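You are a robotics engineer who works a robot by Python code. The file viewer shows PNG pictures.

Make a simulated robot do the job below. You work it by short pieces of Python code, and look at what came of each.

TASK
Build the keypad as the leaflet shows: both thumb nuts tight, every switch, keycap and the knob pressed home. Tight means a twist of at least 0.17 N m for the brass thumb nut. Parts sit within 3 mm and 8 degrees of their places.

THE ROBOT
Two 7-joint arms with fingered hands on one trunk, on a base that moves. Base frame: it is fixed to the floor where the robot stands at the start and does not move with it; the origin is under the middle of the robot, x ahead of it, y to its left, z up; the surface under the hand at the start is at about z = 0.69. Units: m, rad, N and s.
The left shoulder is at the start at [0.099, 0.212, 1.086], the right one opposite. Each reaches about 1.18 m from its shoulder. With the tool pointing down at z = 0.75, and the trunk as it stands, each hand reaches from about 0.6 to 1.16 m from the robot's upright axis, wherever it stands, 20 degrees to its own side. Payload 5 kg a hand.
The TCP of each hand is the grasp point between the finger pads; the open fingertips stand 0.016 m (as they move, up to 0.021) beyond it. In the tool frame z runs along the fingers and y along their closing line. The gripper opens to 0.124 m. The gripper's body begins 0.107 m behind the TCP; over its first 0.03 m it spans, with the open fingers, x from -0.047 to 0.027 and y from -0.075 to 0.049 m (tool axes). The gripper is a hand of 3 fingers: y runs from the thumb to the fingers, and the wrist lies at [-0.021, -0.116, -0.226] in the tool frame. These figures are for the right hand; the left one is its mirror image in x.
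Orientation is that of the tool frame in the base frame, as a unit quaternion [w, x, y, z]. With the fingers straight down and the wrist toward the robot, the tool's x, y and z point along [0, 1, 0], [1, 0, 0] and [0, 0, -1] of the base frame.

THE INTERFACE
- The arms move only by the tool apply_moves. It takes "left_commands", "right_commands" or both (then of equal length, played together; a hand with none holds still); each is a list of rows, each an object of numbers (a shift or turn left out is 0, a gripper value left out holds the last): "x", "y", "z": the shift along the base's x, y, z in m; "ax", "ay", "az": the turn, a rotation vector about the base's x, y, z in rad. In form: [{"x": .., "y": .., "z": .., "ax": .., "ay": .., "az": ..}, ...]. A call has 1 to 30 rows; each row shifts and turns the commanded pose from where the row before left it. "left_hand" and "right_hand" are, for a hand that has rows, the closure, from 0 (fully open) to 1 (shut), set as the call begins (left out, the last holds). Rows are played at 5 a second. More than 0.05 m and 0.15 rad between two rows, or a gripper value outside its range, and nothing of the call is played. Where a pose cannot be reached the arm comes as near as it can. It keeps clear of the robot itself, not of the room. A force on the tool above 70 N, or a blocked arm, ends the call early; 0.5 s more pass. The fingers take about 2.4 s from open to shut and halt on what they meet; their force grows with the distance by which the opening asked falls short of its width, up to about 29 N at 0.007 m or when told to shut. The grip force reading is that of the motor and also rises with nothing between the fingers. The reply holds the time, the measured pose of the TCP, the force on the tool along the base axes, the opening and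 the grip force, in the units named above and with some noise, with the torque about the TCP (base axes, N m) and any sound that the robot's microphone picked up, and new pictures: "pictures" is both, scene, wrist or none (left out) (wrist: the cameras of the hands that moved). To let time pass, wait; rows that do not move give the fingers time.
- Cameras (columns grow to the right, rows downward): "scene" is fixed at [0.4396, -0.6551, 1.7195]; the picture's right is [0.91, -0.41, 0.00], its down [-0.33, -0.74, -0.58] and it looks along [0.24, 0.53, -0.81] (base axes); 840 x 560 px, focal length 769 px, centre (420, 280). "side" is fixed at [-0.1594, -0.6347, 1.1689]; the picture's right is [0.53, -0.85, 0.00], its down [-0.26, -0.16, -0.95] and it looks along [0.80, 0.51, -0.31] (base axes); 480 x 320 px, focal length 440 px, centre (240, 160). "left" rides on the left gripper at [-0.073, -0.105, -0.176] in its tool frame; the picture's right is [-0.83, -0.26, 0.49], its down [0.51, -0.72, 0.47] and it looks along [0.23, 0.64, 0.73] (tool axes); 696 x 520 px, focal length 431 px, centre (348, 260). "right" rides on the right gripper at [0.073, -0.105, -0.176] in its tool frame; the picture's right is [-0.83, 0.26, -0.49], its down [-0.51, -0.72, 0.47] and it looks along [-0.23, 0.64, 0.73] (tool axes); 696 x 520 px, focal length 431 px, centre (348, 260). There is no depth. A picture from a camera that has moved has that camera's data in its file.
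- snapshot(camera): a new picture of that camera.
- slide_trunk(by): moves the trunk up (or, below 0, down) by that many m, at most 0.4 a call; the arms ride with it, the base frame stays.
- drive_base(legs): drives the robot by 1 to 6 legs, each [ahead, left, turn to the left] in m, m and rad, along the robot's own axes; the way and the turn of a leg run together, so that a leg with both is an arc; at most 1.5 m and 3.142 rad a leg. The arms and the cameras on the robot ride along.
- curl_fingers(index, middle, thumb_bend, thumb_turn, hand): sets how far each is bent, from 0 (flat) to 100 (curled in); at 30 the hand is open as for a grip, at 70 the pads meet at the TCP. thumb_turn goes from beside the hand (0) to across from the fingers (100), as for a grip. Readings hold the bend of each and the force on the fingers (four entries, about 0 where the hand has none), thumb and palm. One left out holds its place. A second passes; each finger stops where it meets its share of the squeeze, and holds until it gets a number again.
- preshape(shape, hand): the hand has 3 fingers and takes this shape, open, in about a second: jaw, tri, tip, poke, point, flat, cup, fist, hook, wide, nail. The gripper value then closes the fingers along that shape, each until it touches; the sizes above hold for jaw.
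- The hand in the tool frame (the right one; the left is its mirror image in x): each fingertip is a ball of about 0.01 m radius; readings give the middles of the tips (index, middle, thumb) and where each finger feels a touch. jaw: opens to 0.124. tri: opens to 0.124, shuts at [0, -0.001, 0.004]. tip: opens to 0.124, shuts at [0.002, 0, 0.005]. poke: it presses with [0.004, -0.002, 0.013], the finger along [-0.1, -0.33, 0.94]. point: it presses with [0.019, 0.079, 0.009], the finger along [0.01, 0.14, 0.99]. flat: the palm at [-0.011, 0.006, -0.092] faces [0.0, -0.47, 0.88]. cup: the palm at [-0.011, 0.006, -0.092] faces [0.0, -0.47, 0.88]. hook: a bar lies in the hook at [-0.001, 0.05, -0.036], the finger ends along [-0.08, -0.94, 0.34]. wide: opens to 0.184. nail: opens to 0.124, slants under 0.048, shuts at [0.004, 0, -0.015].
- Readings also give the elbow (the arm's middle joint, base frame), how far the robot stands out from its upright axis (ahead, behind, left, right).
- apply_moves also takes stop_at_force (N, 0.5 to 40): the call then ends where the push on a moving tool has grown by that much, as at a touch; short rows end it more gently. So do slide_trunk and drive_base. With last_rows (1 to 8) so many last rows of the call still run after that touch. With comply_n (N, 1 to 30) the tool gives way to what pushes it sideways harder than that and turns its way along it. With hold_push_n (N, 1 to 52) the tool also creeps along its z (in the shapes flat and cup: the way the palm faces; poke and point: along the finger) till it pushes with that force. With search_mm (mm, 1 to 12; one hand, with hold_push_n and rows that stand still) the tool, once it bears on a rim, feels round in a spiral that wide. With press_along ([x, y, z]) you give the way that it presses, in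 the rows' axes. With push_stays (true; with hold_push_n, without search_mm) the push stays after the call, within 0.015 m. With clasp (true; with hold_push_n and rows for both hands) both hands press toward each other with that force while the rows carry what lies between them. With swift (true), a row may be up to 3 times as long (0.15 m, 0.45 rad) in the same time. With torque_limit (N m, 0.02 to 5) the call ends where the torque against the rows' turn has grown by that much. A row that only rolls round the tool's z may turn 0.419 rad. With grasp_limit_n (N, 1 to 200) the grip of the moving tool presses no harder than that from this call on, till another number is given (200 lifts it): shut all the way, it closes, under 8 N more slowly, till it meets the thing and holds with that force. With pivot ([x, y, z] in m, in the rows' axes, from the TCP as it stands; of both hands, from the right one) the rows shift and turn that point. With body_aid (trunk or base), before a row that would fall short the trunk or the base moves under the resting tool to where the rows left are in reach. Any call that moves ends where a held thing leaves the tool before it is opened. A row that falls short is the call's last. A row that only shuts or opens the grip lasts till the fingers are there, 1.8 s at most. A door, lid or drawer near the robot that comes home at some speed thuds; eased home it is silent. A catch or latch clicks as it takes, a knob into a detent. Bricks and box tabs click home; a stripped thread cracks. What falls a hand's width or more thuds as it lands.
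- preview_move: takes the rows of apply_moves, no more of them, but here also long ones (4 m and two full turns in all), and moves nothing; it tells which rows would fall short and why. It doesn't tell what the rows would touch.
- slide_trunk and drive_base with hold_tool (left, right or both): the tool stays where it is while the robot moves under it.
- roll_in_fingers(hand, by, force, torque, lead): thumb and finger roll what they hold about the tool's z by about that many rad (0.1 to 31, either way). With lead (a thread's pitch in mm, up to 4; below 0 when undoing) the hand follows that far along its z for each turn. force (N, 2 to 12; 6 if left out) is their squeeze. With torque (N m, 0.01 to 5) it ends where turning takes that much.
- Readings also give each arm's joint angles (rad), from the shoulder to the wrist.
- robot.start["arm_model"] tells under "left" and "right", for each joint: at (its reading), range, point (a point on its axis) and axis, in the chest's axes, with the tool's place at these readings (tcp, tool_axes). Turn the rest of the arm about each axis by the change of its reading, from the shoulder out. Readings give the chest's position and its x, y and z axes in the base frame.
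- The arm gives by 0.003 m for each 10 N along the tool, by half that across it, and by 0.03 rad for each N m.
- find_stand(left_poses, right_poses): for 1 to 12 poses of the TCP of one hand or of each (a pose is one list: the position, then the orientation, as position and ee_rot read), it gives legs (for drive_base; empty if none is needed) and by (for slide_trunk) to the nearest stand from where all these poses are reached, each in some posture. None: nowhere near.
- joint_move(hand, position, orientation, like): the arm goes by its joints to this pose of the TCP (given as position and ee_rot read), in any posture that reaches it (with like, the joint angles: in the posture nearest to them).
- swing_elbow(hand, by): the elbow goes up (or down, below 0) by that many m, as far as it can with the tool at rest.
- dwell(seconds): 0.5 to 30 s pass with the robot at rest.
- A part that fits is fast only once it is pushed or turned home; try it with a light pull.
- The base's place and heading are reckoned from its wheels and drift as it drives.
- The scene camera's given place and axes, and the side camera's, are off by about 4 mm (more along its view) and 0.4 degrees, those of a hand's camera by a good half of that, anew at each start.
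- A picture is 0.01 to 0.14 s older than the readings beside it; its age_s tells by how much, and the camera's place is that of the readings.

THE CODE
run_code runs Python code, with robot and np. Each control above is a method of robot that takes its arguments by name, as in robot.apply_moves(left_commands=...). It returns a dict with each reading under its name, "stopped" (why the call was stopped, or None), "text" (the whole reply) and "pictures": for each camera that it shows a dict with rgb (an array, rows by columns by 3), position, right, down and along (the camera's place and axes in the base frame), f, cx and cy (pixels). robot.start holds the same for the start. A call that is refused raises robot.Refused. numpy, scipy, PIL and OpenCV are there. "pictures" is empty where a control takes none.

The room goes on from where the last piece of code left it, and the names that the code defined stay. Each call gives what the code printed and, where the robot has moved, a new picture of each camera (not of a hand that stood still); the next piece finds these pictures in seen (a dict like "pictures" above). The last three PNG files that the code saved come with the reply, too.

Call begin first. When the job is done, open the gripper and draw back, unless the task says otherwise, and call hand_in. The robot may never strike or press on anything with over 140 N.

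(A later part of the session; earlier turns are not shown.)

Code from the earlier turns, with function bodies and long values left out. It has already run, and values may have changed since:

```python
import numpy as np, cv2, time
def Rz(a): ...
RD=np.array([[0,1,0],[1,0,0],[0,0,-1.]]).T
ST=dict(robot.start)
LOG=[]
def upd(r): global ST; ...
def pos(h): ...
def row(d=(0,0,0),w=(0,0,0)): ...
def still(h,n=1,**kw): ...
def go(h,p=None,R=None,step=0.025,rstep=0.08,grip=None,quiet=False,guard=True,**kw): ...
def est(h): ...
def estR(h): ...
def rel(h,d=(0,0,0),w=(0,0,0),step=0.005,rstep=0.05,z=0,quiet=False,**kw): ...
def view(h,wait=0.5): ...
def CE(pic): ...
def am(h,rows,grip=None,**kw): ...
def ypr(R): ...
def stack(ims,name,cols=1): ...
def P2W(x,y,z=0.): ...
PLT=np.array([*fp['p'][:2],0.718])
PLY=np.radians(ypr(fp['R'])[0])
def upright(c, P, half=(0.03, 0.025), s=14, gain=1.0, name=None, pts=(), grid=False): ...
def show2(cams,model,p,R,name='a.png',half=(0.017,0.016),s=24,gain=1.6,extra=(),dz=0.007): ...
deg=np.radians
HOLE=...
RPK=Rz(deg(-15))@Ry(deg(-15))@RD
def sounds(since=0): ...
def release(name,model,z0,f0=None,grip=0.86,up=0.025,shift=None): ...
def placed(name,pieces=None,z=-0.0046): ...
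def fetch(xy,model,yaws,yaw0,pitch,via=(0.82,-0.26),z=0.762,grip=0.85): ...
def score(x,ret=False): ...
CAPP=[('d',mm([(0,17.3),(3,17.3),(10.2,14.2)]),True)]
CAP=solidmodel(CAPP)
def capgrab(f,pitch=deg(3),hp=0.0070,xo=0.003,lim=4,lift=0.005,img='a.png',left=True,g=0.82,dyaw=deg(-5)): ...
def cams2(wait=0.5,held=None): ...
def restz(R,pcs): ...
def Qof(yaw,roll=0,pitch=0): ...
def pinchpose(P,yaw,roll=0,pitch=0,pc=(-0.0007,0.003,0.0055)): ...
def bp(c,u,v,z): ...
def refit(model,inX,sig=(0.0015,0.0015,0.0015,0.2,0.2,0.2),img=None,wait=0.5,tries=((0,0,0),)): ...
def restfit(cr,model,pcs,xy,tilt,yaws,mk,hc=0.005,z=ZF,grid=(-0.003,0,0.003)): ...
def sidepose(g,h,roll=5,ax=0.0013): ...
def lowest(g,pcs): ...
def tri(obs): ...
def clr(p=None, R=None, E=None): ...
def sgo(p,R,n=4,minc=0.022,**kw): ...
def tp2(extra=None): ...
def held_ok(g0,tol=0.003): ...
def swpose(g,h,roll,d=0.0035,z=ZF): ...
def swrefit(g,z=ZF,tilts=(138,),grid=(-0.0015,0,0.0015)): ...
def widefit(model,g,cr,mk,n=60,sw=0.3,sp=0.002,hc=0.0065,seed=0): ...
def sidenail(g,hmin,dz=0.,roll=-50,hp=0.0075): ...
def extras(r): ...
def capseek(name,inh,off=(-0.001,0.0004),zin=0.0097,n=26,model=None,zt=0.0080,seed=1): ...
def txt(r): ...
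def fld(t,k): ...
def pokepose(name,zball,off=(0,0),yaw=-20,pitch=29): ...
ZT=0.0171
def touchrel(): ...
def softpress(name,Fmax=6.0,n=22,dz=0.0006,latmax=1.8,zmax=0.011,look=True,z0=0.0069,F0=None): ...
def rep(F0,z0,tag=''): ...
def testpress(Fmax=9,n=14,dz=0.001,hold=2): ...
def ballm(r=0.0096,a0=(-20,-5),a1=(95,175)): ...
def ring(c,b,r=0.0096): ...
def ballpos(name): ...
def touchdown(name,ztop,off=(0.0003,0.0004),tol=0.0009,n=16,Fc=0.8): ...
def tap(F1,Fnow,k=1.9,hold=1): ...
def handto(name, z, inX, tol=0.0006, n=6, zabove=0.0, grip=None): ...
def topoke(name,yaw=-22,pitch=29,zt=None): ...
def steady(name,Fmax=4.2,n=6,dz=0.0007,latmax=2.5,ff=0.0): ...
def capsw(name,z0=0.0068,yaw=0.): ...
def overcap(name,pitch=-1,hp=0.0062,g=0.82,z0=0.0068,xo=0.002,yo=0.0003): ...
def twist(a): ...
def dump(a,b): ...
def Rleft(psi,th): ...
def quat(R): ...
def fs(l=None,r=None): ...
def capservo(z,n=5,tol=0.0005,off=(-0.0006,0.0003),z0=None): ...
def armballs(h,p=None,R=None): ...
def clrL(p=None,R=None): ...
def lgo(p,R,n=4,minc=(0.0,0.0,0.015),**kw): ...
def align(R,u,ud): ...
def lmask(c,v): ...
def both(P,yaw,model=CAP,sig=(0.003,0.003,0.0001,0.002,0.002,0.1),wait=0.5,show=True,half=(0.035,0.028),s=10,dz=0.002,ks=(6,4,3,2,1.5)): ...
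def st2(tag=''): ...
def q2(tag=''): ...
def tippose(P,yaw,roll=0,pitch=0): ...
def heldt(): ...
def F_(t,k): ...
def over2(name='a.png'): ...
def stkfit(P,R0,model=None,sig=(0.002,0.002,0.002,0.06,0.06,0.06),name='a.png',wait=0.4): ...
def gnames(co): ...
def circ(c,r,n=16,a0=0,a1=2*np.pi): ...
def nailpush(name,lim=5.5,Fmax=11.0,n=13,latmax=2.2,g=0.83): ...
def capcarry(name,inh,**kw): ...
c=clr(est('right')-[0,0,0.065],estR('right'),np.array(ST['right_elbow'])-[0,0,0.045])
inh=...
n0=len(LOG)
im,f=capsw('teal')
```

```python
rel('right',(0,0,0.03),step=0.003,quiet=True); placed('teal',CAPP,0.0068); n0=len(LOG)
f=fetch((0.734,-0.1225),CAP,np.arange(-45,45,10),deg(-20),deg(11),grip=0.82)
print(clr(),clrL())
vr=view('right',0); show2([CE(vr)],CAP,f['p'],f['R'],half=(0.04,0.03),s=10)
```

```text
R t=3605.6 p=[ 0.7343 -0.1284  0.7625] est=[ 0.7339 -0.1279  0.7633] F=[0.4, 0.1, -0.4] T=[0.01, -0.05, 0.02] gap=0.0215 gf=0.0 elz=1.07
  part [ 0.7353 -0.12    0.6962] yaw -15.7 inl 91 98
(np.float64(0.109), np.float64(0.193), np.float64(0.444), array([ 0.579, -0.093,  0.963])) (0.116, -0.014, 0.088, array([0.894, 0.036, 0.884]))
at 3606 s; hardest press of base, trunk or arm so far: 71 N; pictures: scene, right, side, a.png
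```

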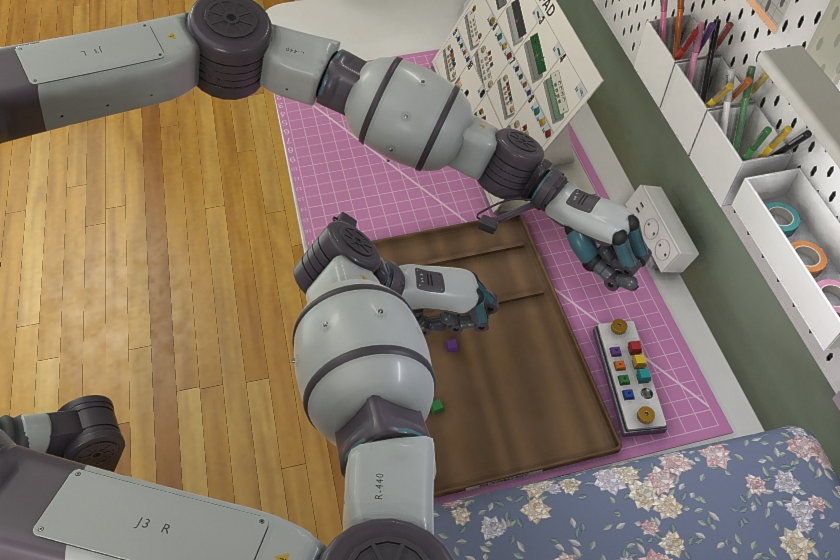

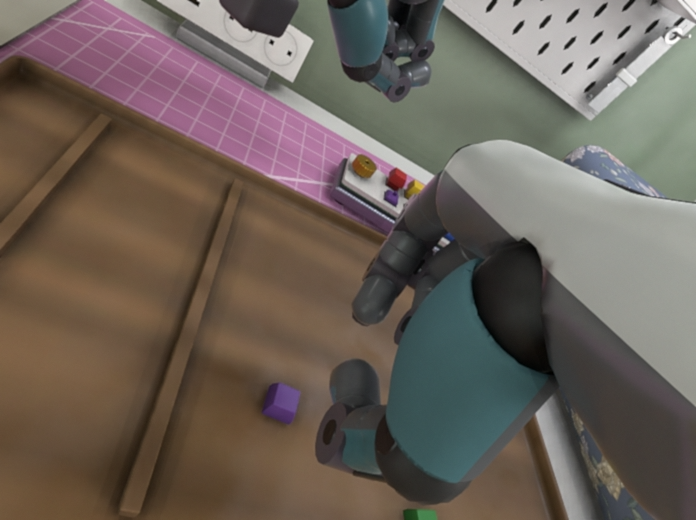

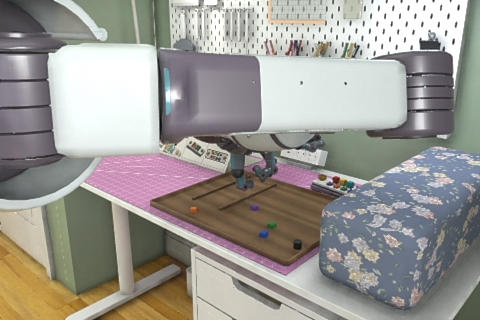

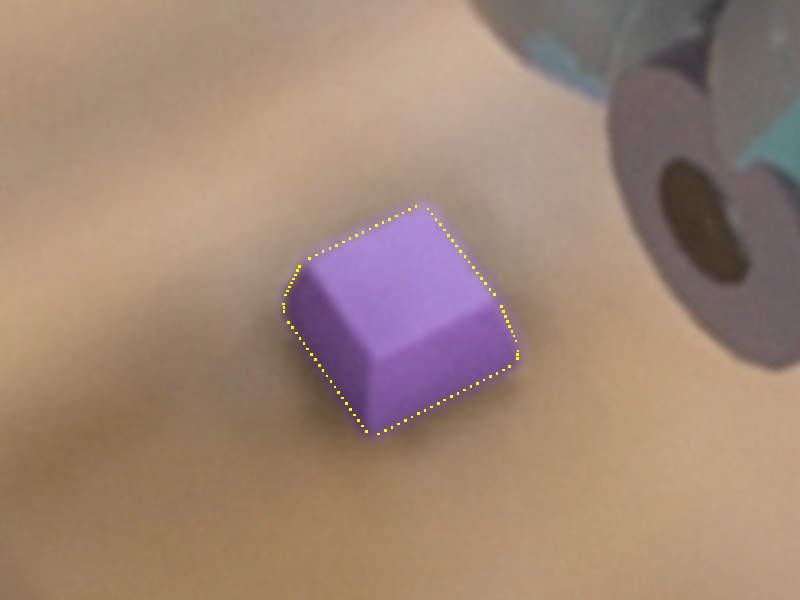

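```python
n0=len(LOG)
inh=capgrab(f,pitch=deg(11),hp=0.0070,lim=2.5,xo=0.002,left=False); print(sounds(n0),clr())
if inh:
    i2=refit(CAP,inh,sig=(0.001,0.001,0.001,0.1,0.1,0.1),img='b.png',wait=1.0); print(np.round(ypr(i2['g']['R']),1))
```

```text
part [ 0.7351 -0.1196  0.6962] yaw -16.3 inl 51 59
  part [ 0.7356 -0.1194  0.6962] yaw -16.2 inl 57 61
R t=3611.5 p=[ 0.7382 -0.121   0.6959] est=[ 0.7369 -0.1217  0.6975] F=[-0.5, -0.1, 0.0] T=[0.02, 0.0, -0.01] gap=0.0218 gf=0.0 elz=1.03
R t=3615.5 p=[ 0.7383 -0.1212  0.6963] est=[ 0.7372 -0.1216  0.6972] F=[0.5, -0.3, 1.0] T=[0.0, -0.01, -0.04] gap=0.0101 gf=2.6 elz=1.03 |left_mean force: [-0.19, 0.02, 0.11] |right_mean force: [0.17, -0.09, 0.61] |right_touch: [[-0.0007, 0.0068, -0.0063], None, [0.0002, -0.0102, -0.0059]] |hardest press of base, trunk or arm so far: 71 N |stops so far: 1
  tips [[0.0052, 0.0143, -0.0146], [-0.0131, -0.0037, -0.0633], [0.0025, -0.0173, -0.0158]] forces [2.6, 0.1, 0.1, 0.0, 2.4, 0.0] gap 0.0101 gf 2.6
  tips [[0.0052, 0.0143, -0.0146], [-0.0131, -0.0037, -0.0633], [0.0025, -0.0173, -0.0158]] forces [2.4, 0.1, 0.0, 0.0, 2.3, 0.0] gap 0.01 gf 2.4
  in hand [-1.2  1.3 -0.8] yaw 6.4 tilt [-0.3  0.2] inl 55 58
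[] (np.float64(0.076), np.float64(0.132), np.float64(0.449), array([ 0.583, -0.084,  0.902]))
  in hand [-1.3  1.5 -0.4] [7.3 8.5 2.5] axis [-0.04 -0.01  1.  ] inl 56 59
[-13.9  -2.4   1.1]
at 3618 s; hardest press of base, trunk or arm so far: 71 N; pictures: scene, right, side, a.png, b.png
```

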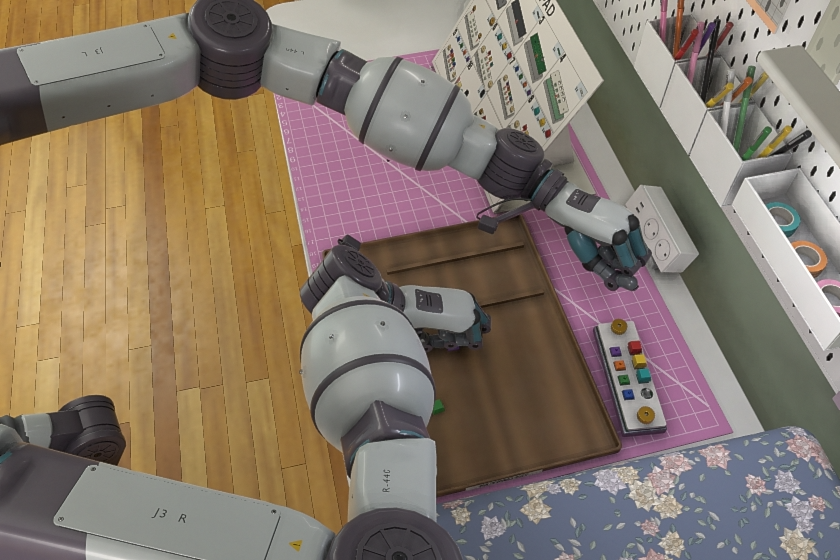

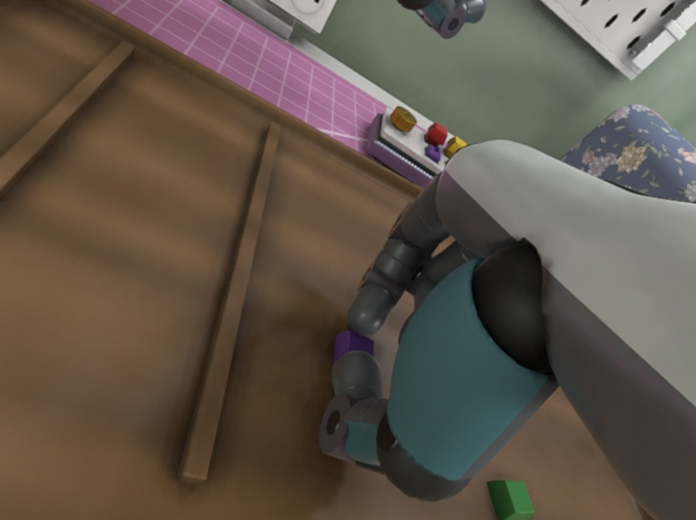

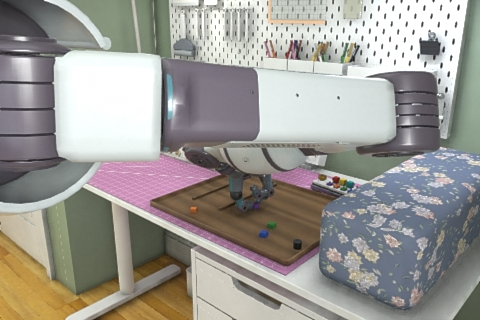

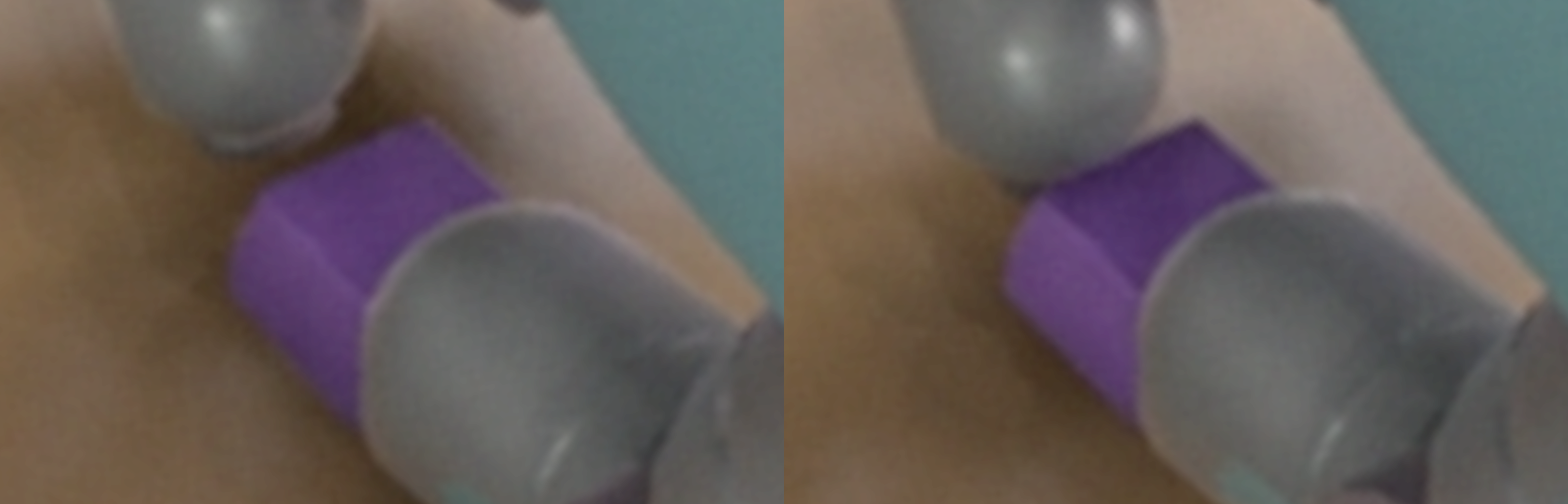

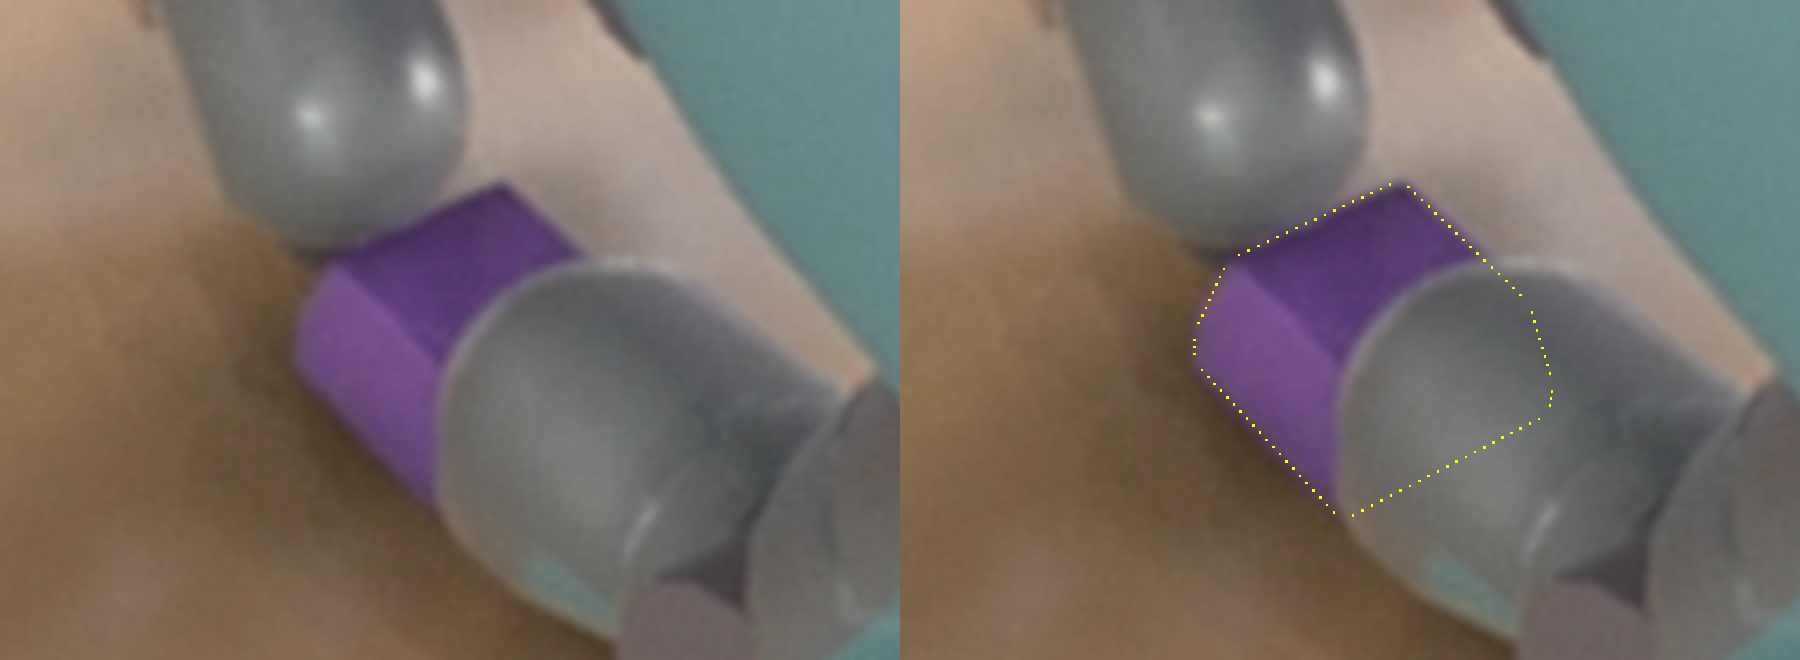

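```python
n0=len(LOG)
f=capcarry('purple',inh,off=(-0.0005,0.0004)); print(sounds(n0),ST['right_touch'])
```

```text
gap 0.01 2.4 2.3 held
R t=3630.3 p=[ 0.951  -0.24    0.7371] est=[ 0.9503 -0.2408  0.7367] F=[-0.2, 1.2, 0.6] T=[0.03, 0.01, 0.0] gap=0.0100 gf=2.6 elz=1.05 eR=[-0.007, 0.002, -0.0] |right_touch: [[-0.0003, 0.0073, -0.0066], None, [-0.0005, -0.0101, -0.0064]] |hardest press of base, trunk or arm so far: 71 N |stops so far: 1
(np.float64(0.082), np.float64(0.166), np.float64(0.214), array([ 0.799, -0.194,  0.936]))
   gap 0.01 2.3 2.2 held
   seen [ 1.47  0.1  18.68] [ 0.2 -1.7  1. ] 109 110 F [ 0.2  0.4 -0.1] 0.01 2.3 2.2
   seen [ 0.03  0.23 17.27] [ 0.3 -2.6  0.3] 106 116 F [-0.1 -0.2 -0.5] 0.01 2.2 2.2
   seen [-0.46  0.58 15.74] [ 0.7 -1.6  0.7] 113 116 F [-0.3  0.   0.3] 0.01 2.4 2.2
   seen [-1.52  0.77 13.77] [ 0.9 -1.7  1.3] 110 116 F [ 0.2 -0.  -0.1] 0.01 2.3 2.2
   seen [-1.51  0.77 13.82] [ 1.  -2.   1.4] 109 115 F [ 0.  -0.2 -0.5] 0.01 2.4 2.2
   seen [-0.39  0.42 12.54] [ 0.8 -1.8  0.8] 111 115 F [ 0.  -0.2  0.1] 0.01 2.3 2.2
   seen [-0.45  0.44 11.55] [ 1.  -1.9  1.4] 111 116 F [-0.2  0.   0. ] 0.01 2.3 2.2
   seen [ 0.49  0.44 11.61] [ 1.  -2.2  1.4] 103 109 F [-0.2 -0.1 -0.1] 0.01 2.3 2.2
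   seen [-0.49  0.42 11.51] [ 1.2 -2.1  1.5] 111 115 F [0.  0.3 0.2] 0.01 2.3 2.3
   seen [-0.33  0.28 10.46] [-0.4 -1.6  0.6] 105 114 F [-0.2 -0.2  0. ] 0.01 2.2 2.2
   seen [0.46 0.31 9.84] [-0.8 -1.4  0.7] 103 111 F [0.1 0.1 0.1] 0.0101 2.7 2.4
   seen [-1.02  0.4   9.8 ] [-0.5 -1.2  0.6] 102 115 F [-0.2 -0.   0. ] 0.0101 2.4 2.4
   seen [-1.07  0.45  9.76] [-0.4 -0.7  0.9] 104 114 F [0.  0.1 0.1] 0.0101 2.4 2.4
   seen [-0.47  0.37  9.82] [-0.4 -1.1  0.6] 104 115 F [0.  0.2 0.1] 0.0101 2.4 2.5
   seen [-0.44  0.29  9.8 ] [-0.1 -1.9  0.9] 100 109 F [-0.1  0.3  0.3] 0.0101 2.4 2.4
   seen [-0.4   0.31  8.73] [ 0.6 -2.1  1.4] 103 112 F [ 0.3  0.1 -0. ] 0.0101 2.5 2.5
   seen [-0.39  0.35  8.86] [ 0.1 -3.1  1.7] 90 105 F [ 0.2  0.  -0. ] 0.0101 2.4 2.5
   seen [-0.58  0.42  8.18] [-0.1 -3.   2.3] 95 105 F [ 1.7 -0.   1.5] 0.0102 4.9 1.7
  seek ends: down
[] [[0.0012, 0.0102, -0.0055], None, [-0.002, -0.009, -0.0056]]
at 3649 s; hardest press of base, trunk or arm so far: 71 N; pictures: scene, right, left, side, a.png
```

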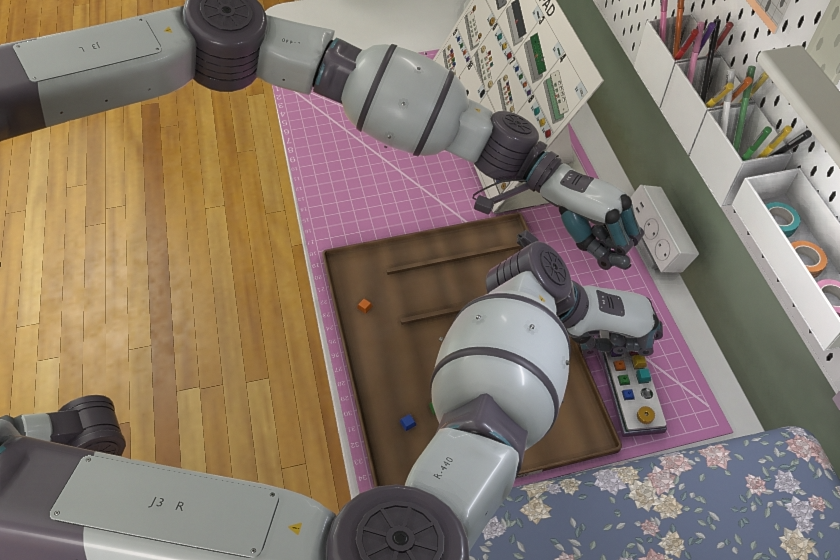

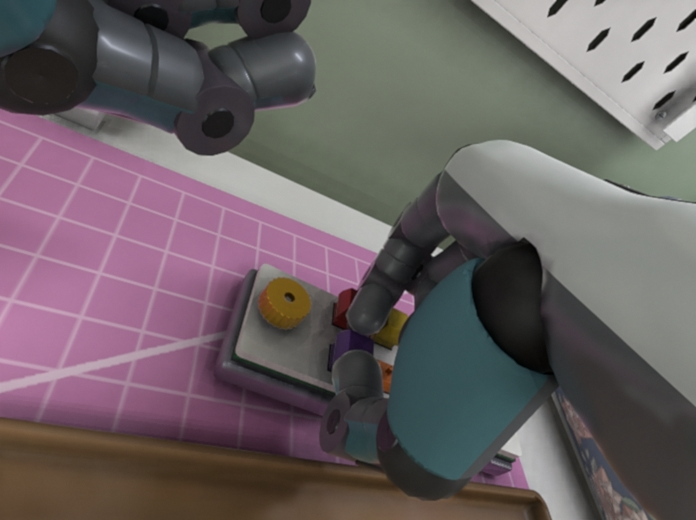

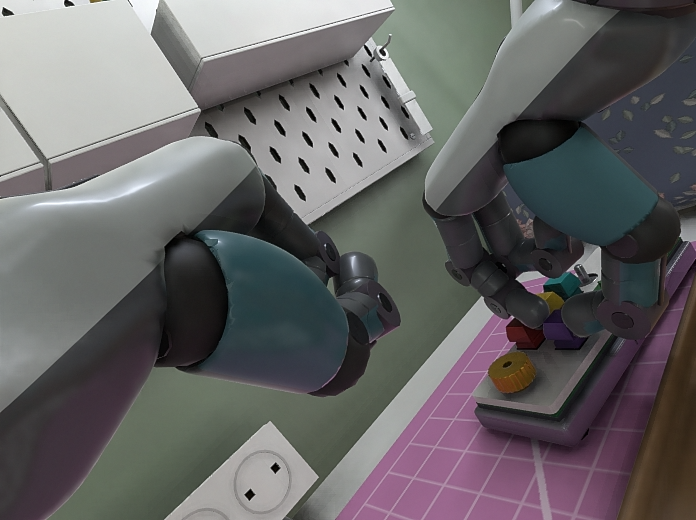

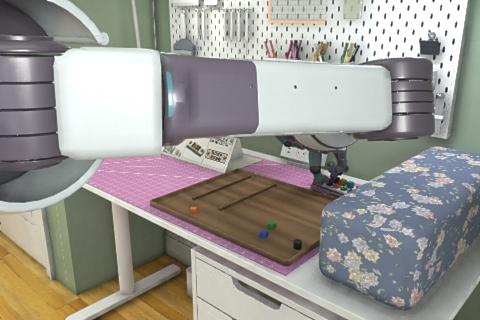

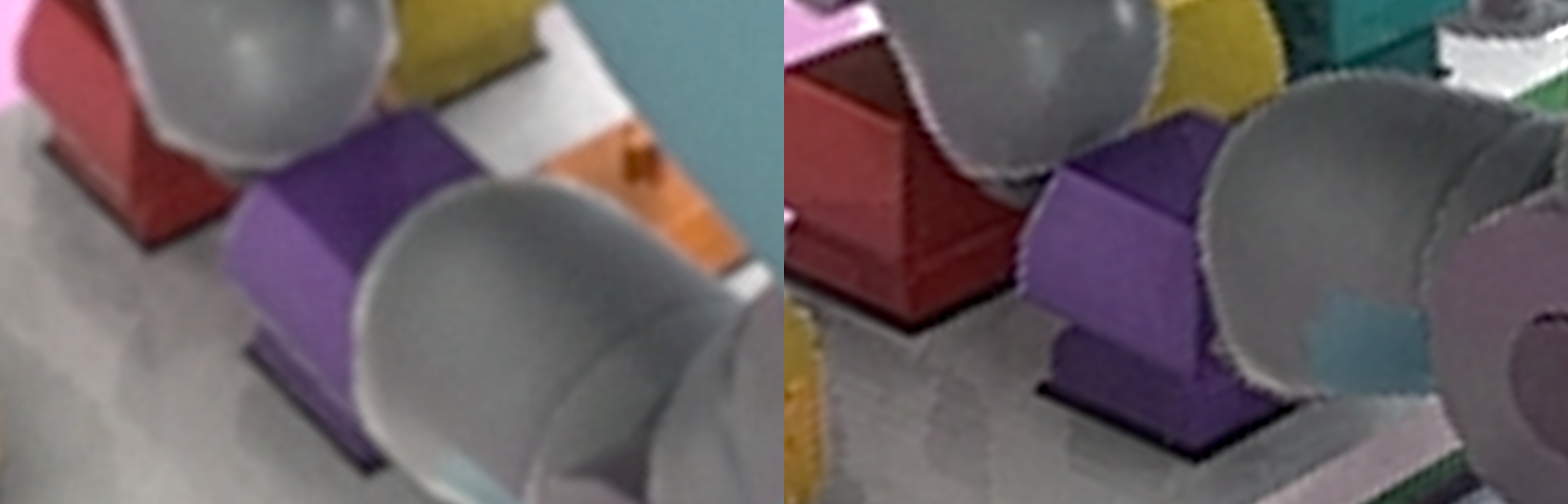

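```python
n0=len(LOG)
am('right',[row(Rz(PLY)@np.array([0.0003,0,0.0009])),row(),row(),row()]); print(np.round(Rz(PLY).T@ST['right_mean force'],1),ST['right_finger forces'])
f2=release('purple',CAP,0.0069,None,grip=0.86); print(sounds(n0),ypr(RPK@RD.T))
```

```text
[ 1.1 -0.5  0.5] [3.5, 0.1, 0.0, 0.1, 2.1, 0.0]
  open 0.0188 [-0.47, 0.58, 0.78] [2.0, 0.0, 0.0, 0.0, 0.0, 0.0] [('heard', 'pop')]
  still touching
[('time_s: 3651.5', 'heard: pop')] [-15. -15.   0.]
at 3652 s; hardest press of base, trunk or arm so far: 71 N; pictures: scene, right, side
```

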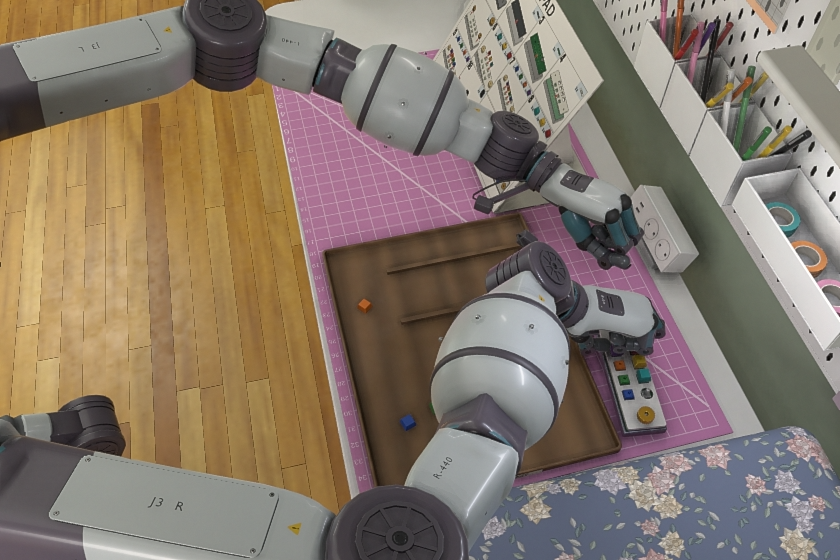

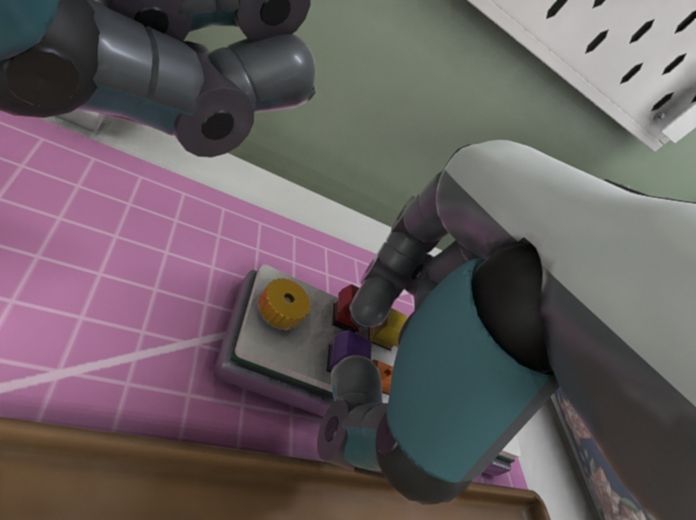

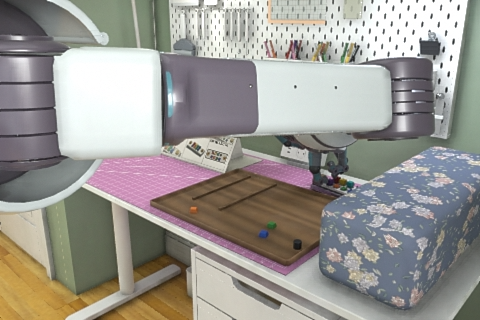

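```python
print(ST['right_touch'],ST['right_fingertips'])
vr=view('right',0); vl=view('left',0)
stack([upright(CE(v),P2W(0.003,0.036,0.010),(0.032,0.022),14,1.6)['im'] for v in (vr,vl)],'a.png',1)
```

```text
[[0.0081, 0.0254, -0.0061], None, None] [[0.0053, 0.0204, -0.0136], [-0.0131, -0.0037, -0.0633], [0.0031, -0.0199, -0.0161]]
at 3652 s; hardest press of base, trunk or arm so far: 71 N; pictures: a.png
```

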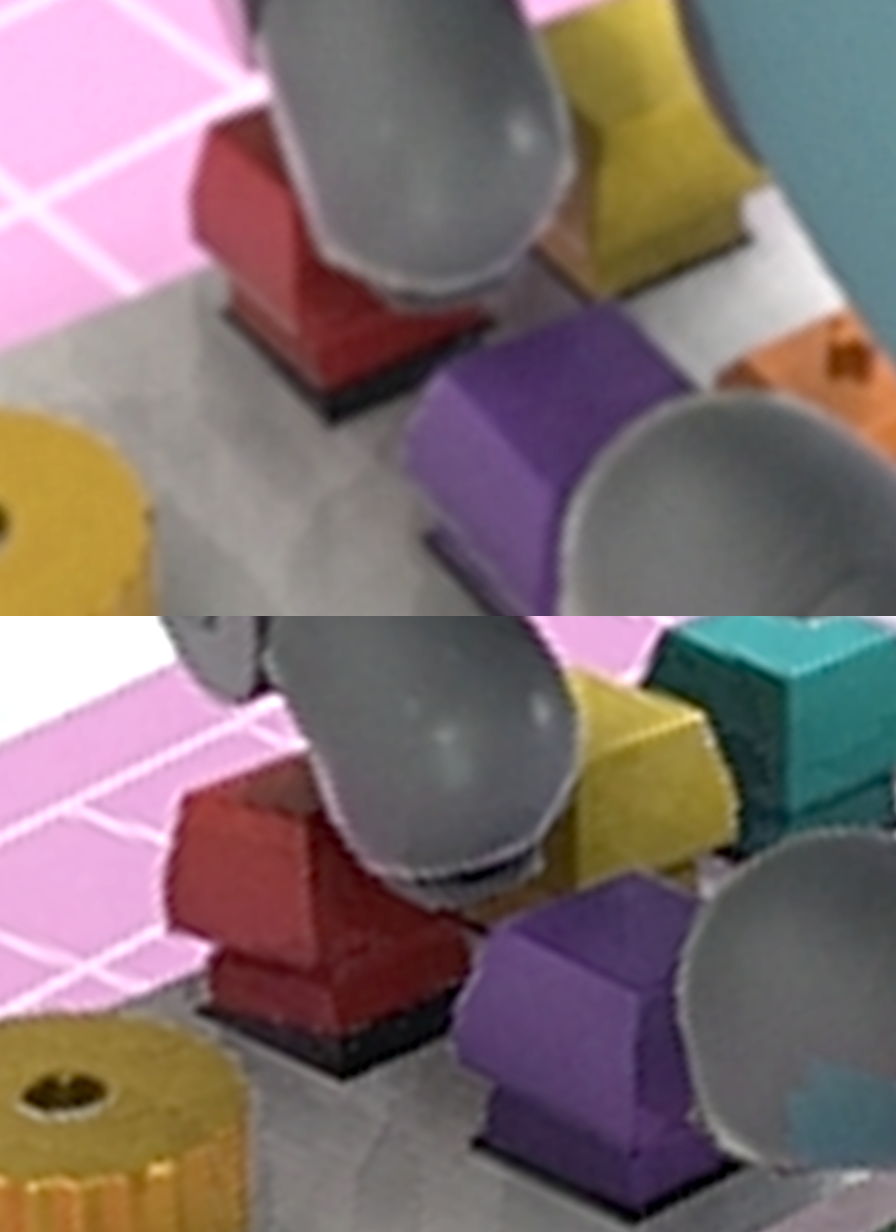

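```python
n0=len(LOG)
for i in range(3):
    am('right',[row(Rz(PLY)@np.array([-0.0003,0,0.001])),row(),row(),row()]); print(np.round(Rz(PLY).T@ST['right_mean force'],1),ST['right_finger forces'])
rel('right',(0,0,0.012),step=0.003,quiet=True)
vr=view('right'); vl=view('left',0)
stack([upright(CE(v),P2W(0.003,0.036,0.010),(0.032,0.022),14,1.6)['im'] for v in (vr,vl)],'a.png',1)
capsw('red'); capsw('purple'); print(sounds(n0))
```

```text
[-0.5  0.3  0.9] [0.6, 0.1, 0.1, 0.0, 0.1, 0.1]
[-0.2 -0.1 -0.1] [0.1, 0.0, 0.1, 0.0, 0.1, 0.0]
[-0.2 -0.1  0.1] [0.1, 0.0, 0.0, 0.0, 0.0, 0.1]
   cap [-0.51  0.    6.94] [-2.6 -0.8 -0.1] 142 182 F [ 0.5 -0.2  0.1] Tz 0.01 gap 0.0178 0.0 0.1 hand z 22.4 yaw -7.6 plate [-0.3  0.4  7.2]
   cap [-0.81  0.79  7.41] [-1.8 -0.3  1.8] 124 143 F [ 0.2 -0.  -0.2] Tz -0.02 gap 0.0178 0.0 0.0 hand z 22.4 yaw -7.4 plate [-0.3  0.3  6.5]
[]
at 3658 s; hardest press of base, trunk or arm so far: 71 N; pictures: scene, right, side, a.png
```

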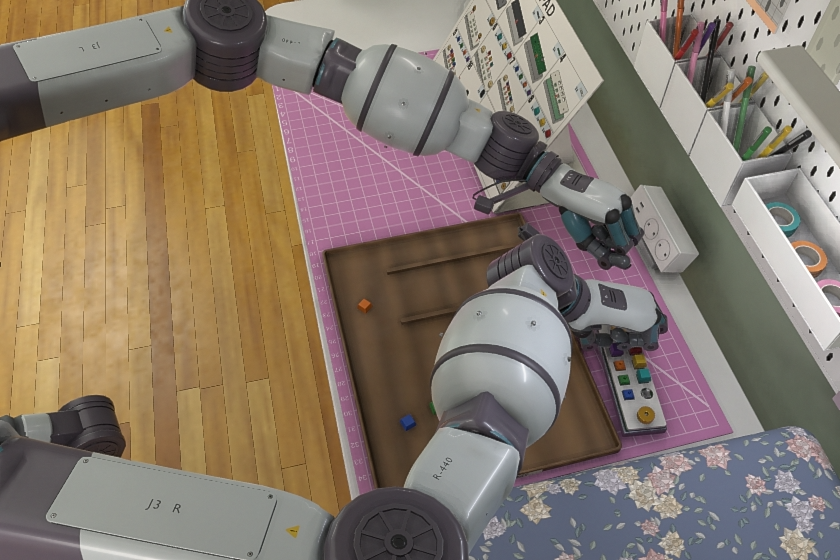

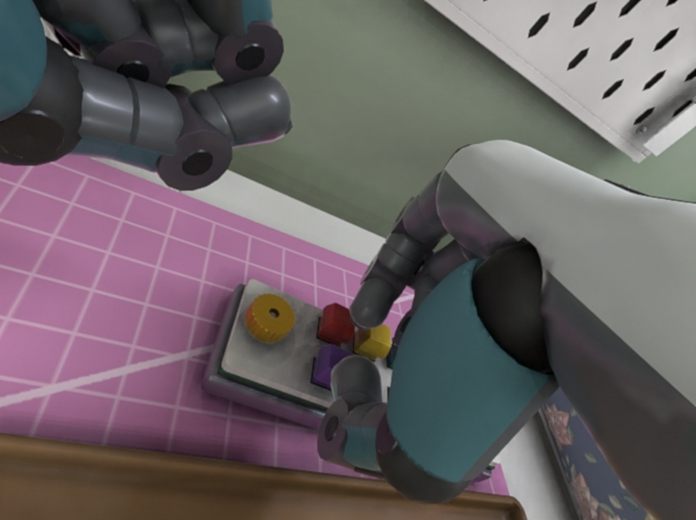

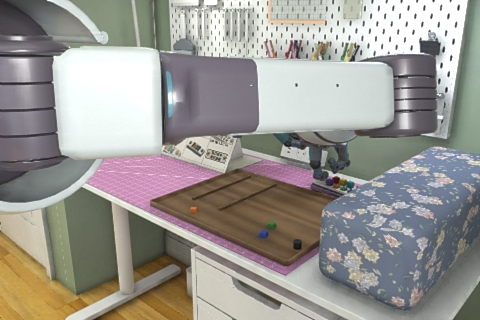

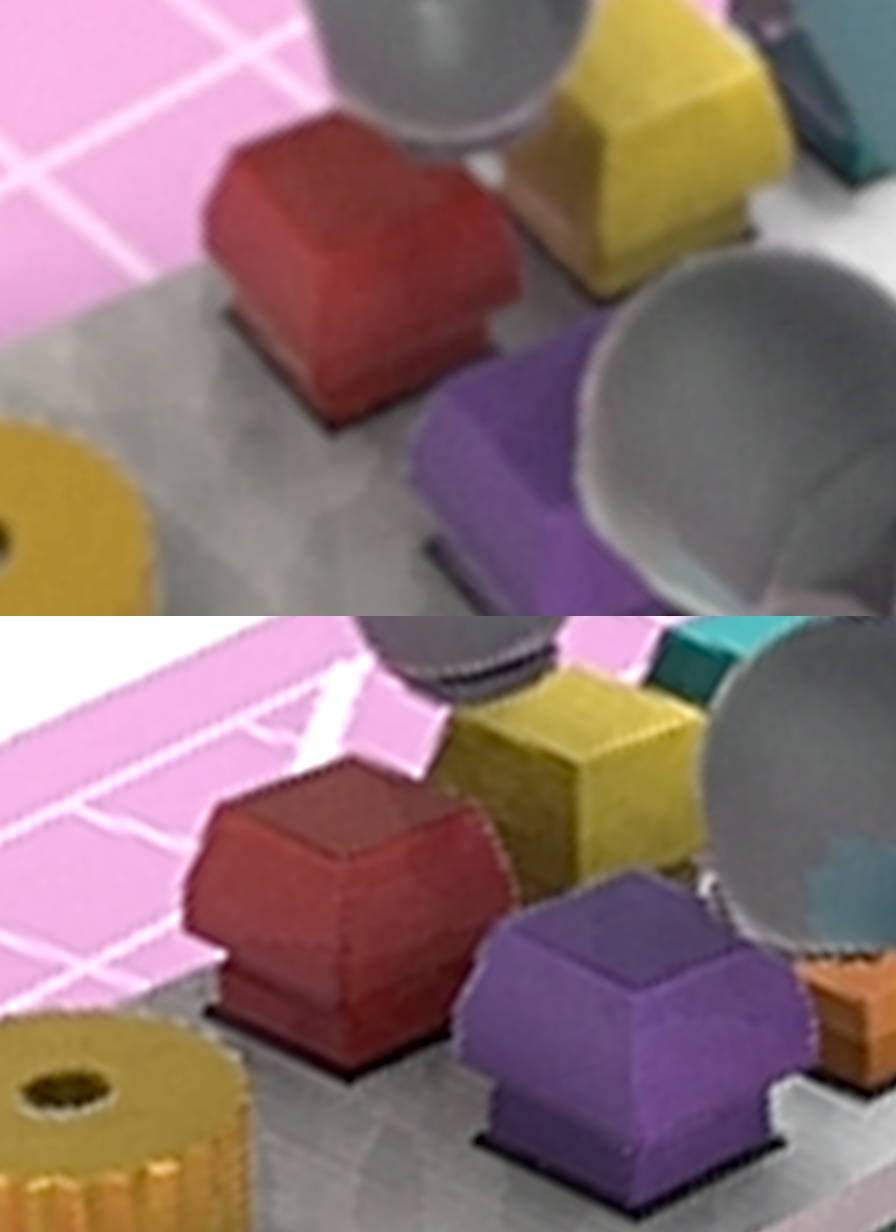

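```python
def to_tipshut():
    if ST['right_shape']!='tip':
        if est('right')[2]<0.775: go('right',[*est('right')[:2],0.776],estR('right'),step=0.008,quiet=True)
        upd(robot.preshape(shape='tip',hand='right'))
    still('right',14,grip=1.0,grasp_limit_n=4)
    T=np.array([view('right')['tips'] for i in range(2)]).mean(0); return T[0],T[2]
n0=len(LOG)
ti,tt=to_tipshut(); print(ti,tt,ST['right_finger forces'],ST['right_grasp_force'])
Q=Qof(np.degrees(PLY),0,4); RT=align(Q@RD,ti-tt,Qof(np.degrees(PLY))[:,0]); cT=(ti+tt)/2; print(ypr(RT@RD.T),cT)
r=sgo(P2W(*HOLE['red'],ZT+0.028)-RT@cT,RT,2,stop_at_force=2.5,step=0.008)
def tipoff(name,z):
    cams,masks,pt,Rt=cams2(0.5,P2W(*HOLE[name],0.007)); return Rz(PLY).T@(pt+Rt@cT-P2W(*HOLE[name],z)),cams
r=sgo(P2W(*HOLE['red'],ZT+0.015)-RT@cT,RT,1,stop_at_force=1.5,step=0.004)
e,cams=tipoff('red',ZT); print(np.round(e*1000,1),[c['inl'] for c in cams])
stack([upright(c,P2W(*HOLE['red'],0.02),(0.035,0.025),12,1.6)['im'] for c in cams],'a.png',2)
```

```text
[0.0044 0.0053 0.0049] [-0.0003 -0.0102  0.003 ] [0.0, 0.0, 0.0, 0.1, 0.0, 0.0] 3.9
[-35.1694  -6.8615   0.4244] [ 0.0021 -0.0025  0.004 ]
  stage 1 gap to cover 0.114 table 0.207 bin 0.187 elbow [0.4982, -0.4781, 1.0716] 
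  stage 2 gap to cover 0.119 table 0.208 bin 0.163 elbow [0.5085, -0.4596, 1.0705] 
  stage 1 gap to cover 0.109 table 0.194 bin 0.163 elbow [0.5107, -0.4572, 1.0612] 
[ 3.5 -2.2 14.1] [246, 470]
at 3672 s; hardest press of base, trunk or arm so far: 71 N; pictures: scene, right, side, a.png
```

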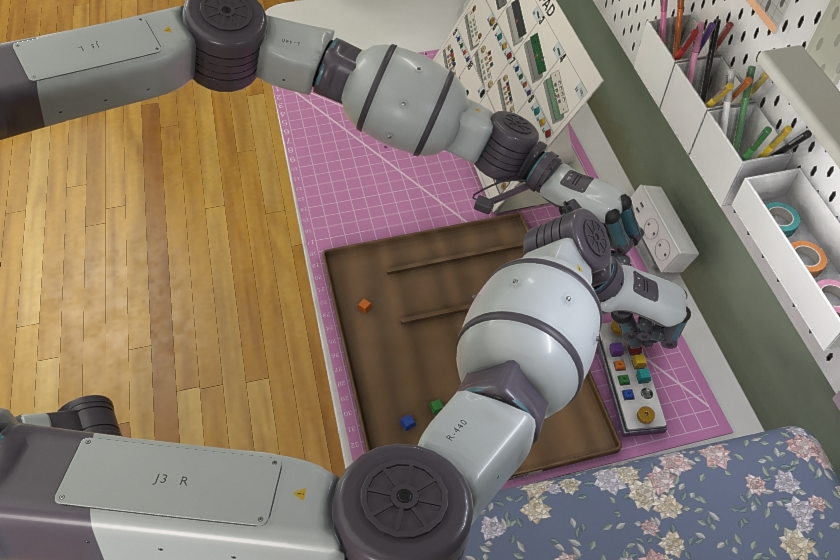

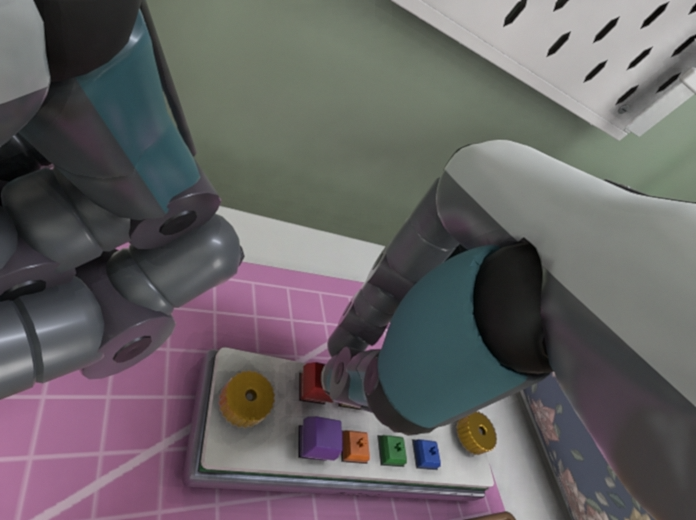

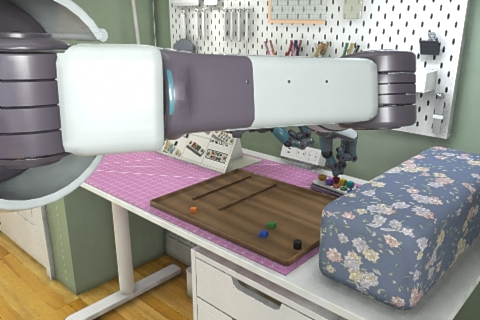

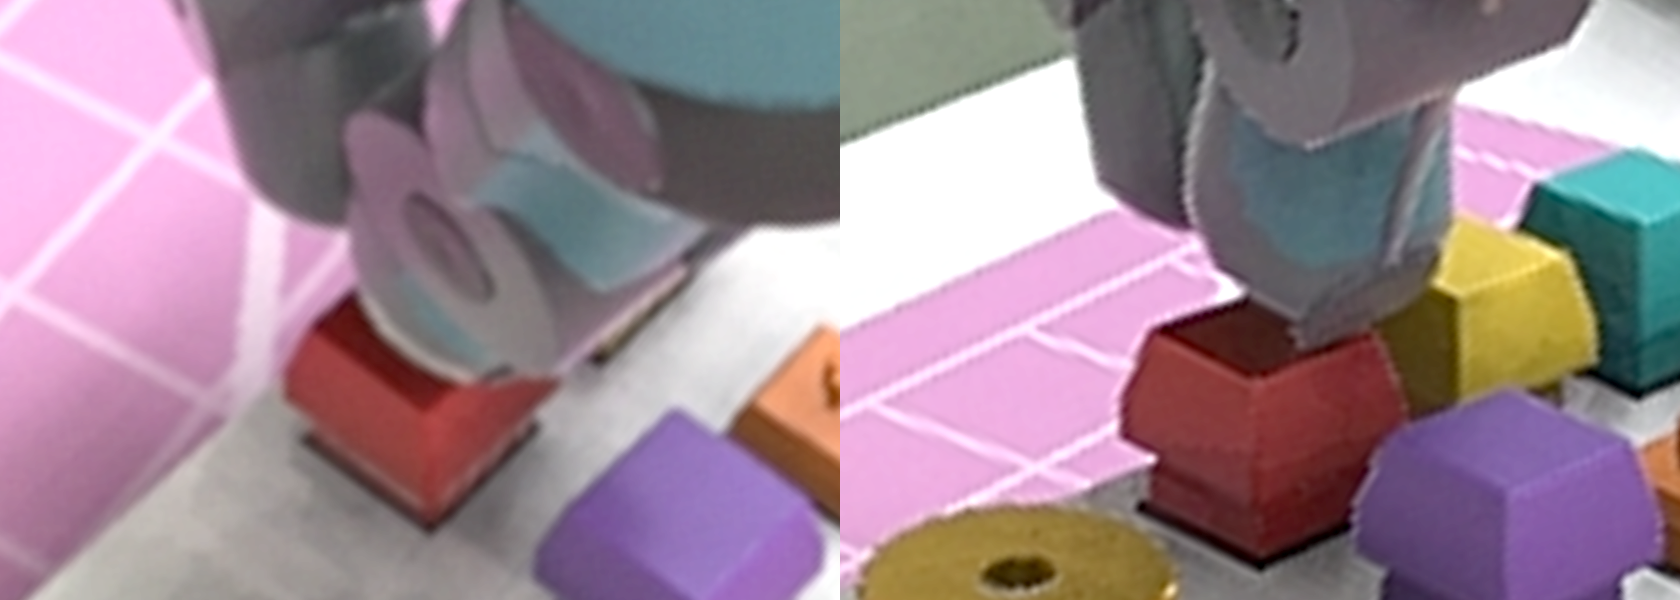

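```python
print(clrL())
def tipcentre(name,h,n=5,tol=0.0007,off=(0.,0.)):
    for i in range(n):
        e,cams=tipoff(name,ZT+h); e=e-[off[0],off[1],0]; F=np.array(ST['right_mean force']); print('   tips off',np.round(e*1000,1),'F',np.round(F,1),ST['right_finger forces'][0],ST['right_finger forces'][4])
        if np.linalg.norm(e)>0.012 or F[2]>1.2: return False
        if np.abs(e[:2]).max()<tol and abs(e[2])<0.001: return True
        rel('right',-Rz(PLY)@e*0.75,step=0.002,quiet=True,stop_at_force=1.5)
    return np.abs(e[:2]).max()<tol+0.0004
def tippress(name,Fmax=11.0,n=14,latmax=2.0):
    n0=len(LOG); Rp=Rz(PLY); why='steps'; F=np.zeros(3); down=0
    for i in range(n):
        lat=np.clip(F[:2]*0.00035*(np.abs(F[:2])>0.7),-0.0006,0.0006); dz=0.001 if np.linalg.norm(F[:2])<1.3 else 0
        r=am('right',[row((*lat,-dz)),row(),row(),row()]); F=np.array(ST['right_mean force']); ff=ST['right_finger forces']; T=np.array(ST['right_fingertips'])[[0,2]]
        print('   F',np.round(Rp.T@F,1),ff[0],ff[4],'z %.1f'%((pos('right')[2]-PLT[2])*1000),np.round(T*1000,0).tolist(),ST.get('right_touch') if F[2]>0.8 else '',[s[1] for s in sounds(n0)])
        if sounds(n0): why='sound'; break
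        if r['stopped']: why='stopped'; break
        if np.linalg.norm(F[:2])>latmax: why='side'; break
        if F[2]>Fmax: why='force'; break
        if ff[0]+ff[4]>1.35*np.linalg.norm(F)+1.2: why='wedged'; break
    am('right',[row((0,0,0.003))]*4); print('  press ends:',why,sounds(n0)); return why
ok=tipcentre('red',0.0145,n=3); ok=tipcentre('red',0.0115)
e,cams=tipoff('red',ZT); ims=[upright(c,P2W(*HOLE['red'],0.02),(0.035,0.025),12,1.6)['im'] for c in cams]
if ok: why=tippress('red',Fmax=10)
stack(ims,'a.png',2); capsw('red');
```

```text
(0.115, -0.045, 0.02, array([0.906, 0.073, 0.883]))
   tips off [ 3.4 -2.3 -0.5] F [-0.1  0.1 -0.3] 0.0 0.1
   tips off [ 0.8 -1.4 -0.6] F [ 0.2  0.  -0.4] 0.0 0.0
   tips off [ 0.1  0.1 -0.6] F [-0.   0.2 -0.1] 0.1 0.0
   tips off [0.1 0.1 2.4] F [-0.   0.2  0.4] 0.0 0.0
   tips off [0.1 0.2 1.5] F [ 0.3 -0.2  0. ] 0.0 0.0
   tips off [-0.8  1.3  0.5] F [ 0.  -0.3  0.3] 0.0 0.1
   tips off [0.1 0.2 0.5] F [ 0.3  0.3 -0.1] 0.0 0.0
   F [-0.3  0.1  0. ] 0.0 0.0 z 31.8 [[4.0, 5.0, 5.0], [-0.0, -10.0, 3.0]]  []
   F [-0.1 -0.3  1. ] 0.0 0.1 z 31.1 [[4.0, 5.0, 5.0], [-0.0, -10.0, 3.0]] [[0.0062, 0.024, -0.0053], None, None] []
   F [-0.4  1.1  2.4] 0.1 0.0 z 31.0 [[4.0, 5.0, 5.0], [-0.0, -10.0, 3.0]] [[0.0062, 0.024, -0.0053], None, None] []
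   F [-0.4  0.5  3.1] 0.0 0.0 z 30.8 [[4.0, 5.0, 5.0], [-0.0, -10.0, 3.0]] [[0.0062, 0.024, -0.0053], None, None] []
   F [-0.1  0.1  4.8] 0.1 0.1 z 30.5 [[4.0, 5.0, 5.0], [0.0, -8.0, 3.0]] [[0.0062, 0.024, -0.0053], None, None] []
   F [-0.5  0.8  6.7] 0.1 10.2 z 29.6 [[4.0, 7.0, 5.0], [0.0, -8.0, 3.0]] [None, None, [0.0011, -0.0054, 0.0097]] []
   F [0.2 0.3 9. ] 0.0 12.0 z 29.3 [[4.0, 7.0, 5.0], [0.0, -8.0, 3.0]] [None, None, [0.0009, -0.0045, 0.0091]] []
   F [-1.1  0.4  8.8] 0.0 12.5 z 30.0 [[4.0, 7.0, 5.0], [0.0, -8.0, 3.0]] [None, None, [0.0011, -0.0066, 0.0092]] []
   F [-1.4  0.2 10.4] 0.0 13.8 z 29.9 [[4.0, 7.0, 5.0], [0.0, -8.0, 3.0]] [None, None, [0.0015, -0.0057, 0.0102]] []
  press ends: force []
   cap [-0.83  0.45  7.2 ] [-3.2  0.8  0.9] 109 147 F [-0.2  0.4 -0.2] Tz 0.0 gap 0.0002 0.0 0.1 hand z 34.5 yaw -17.5 plate [-0.3  0.5  7.9]
at 3689 s; hardest press of base, trunk or arm so far: 71 N; pictures: scene, right, side, a.png
```

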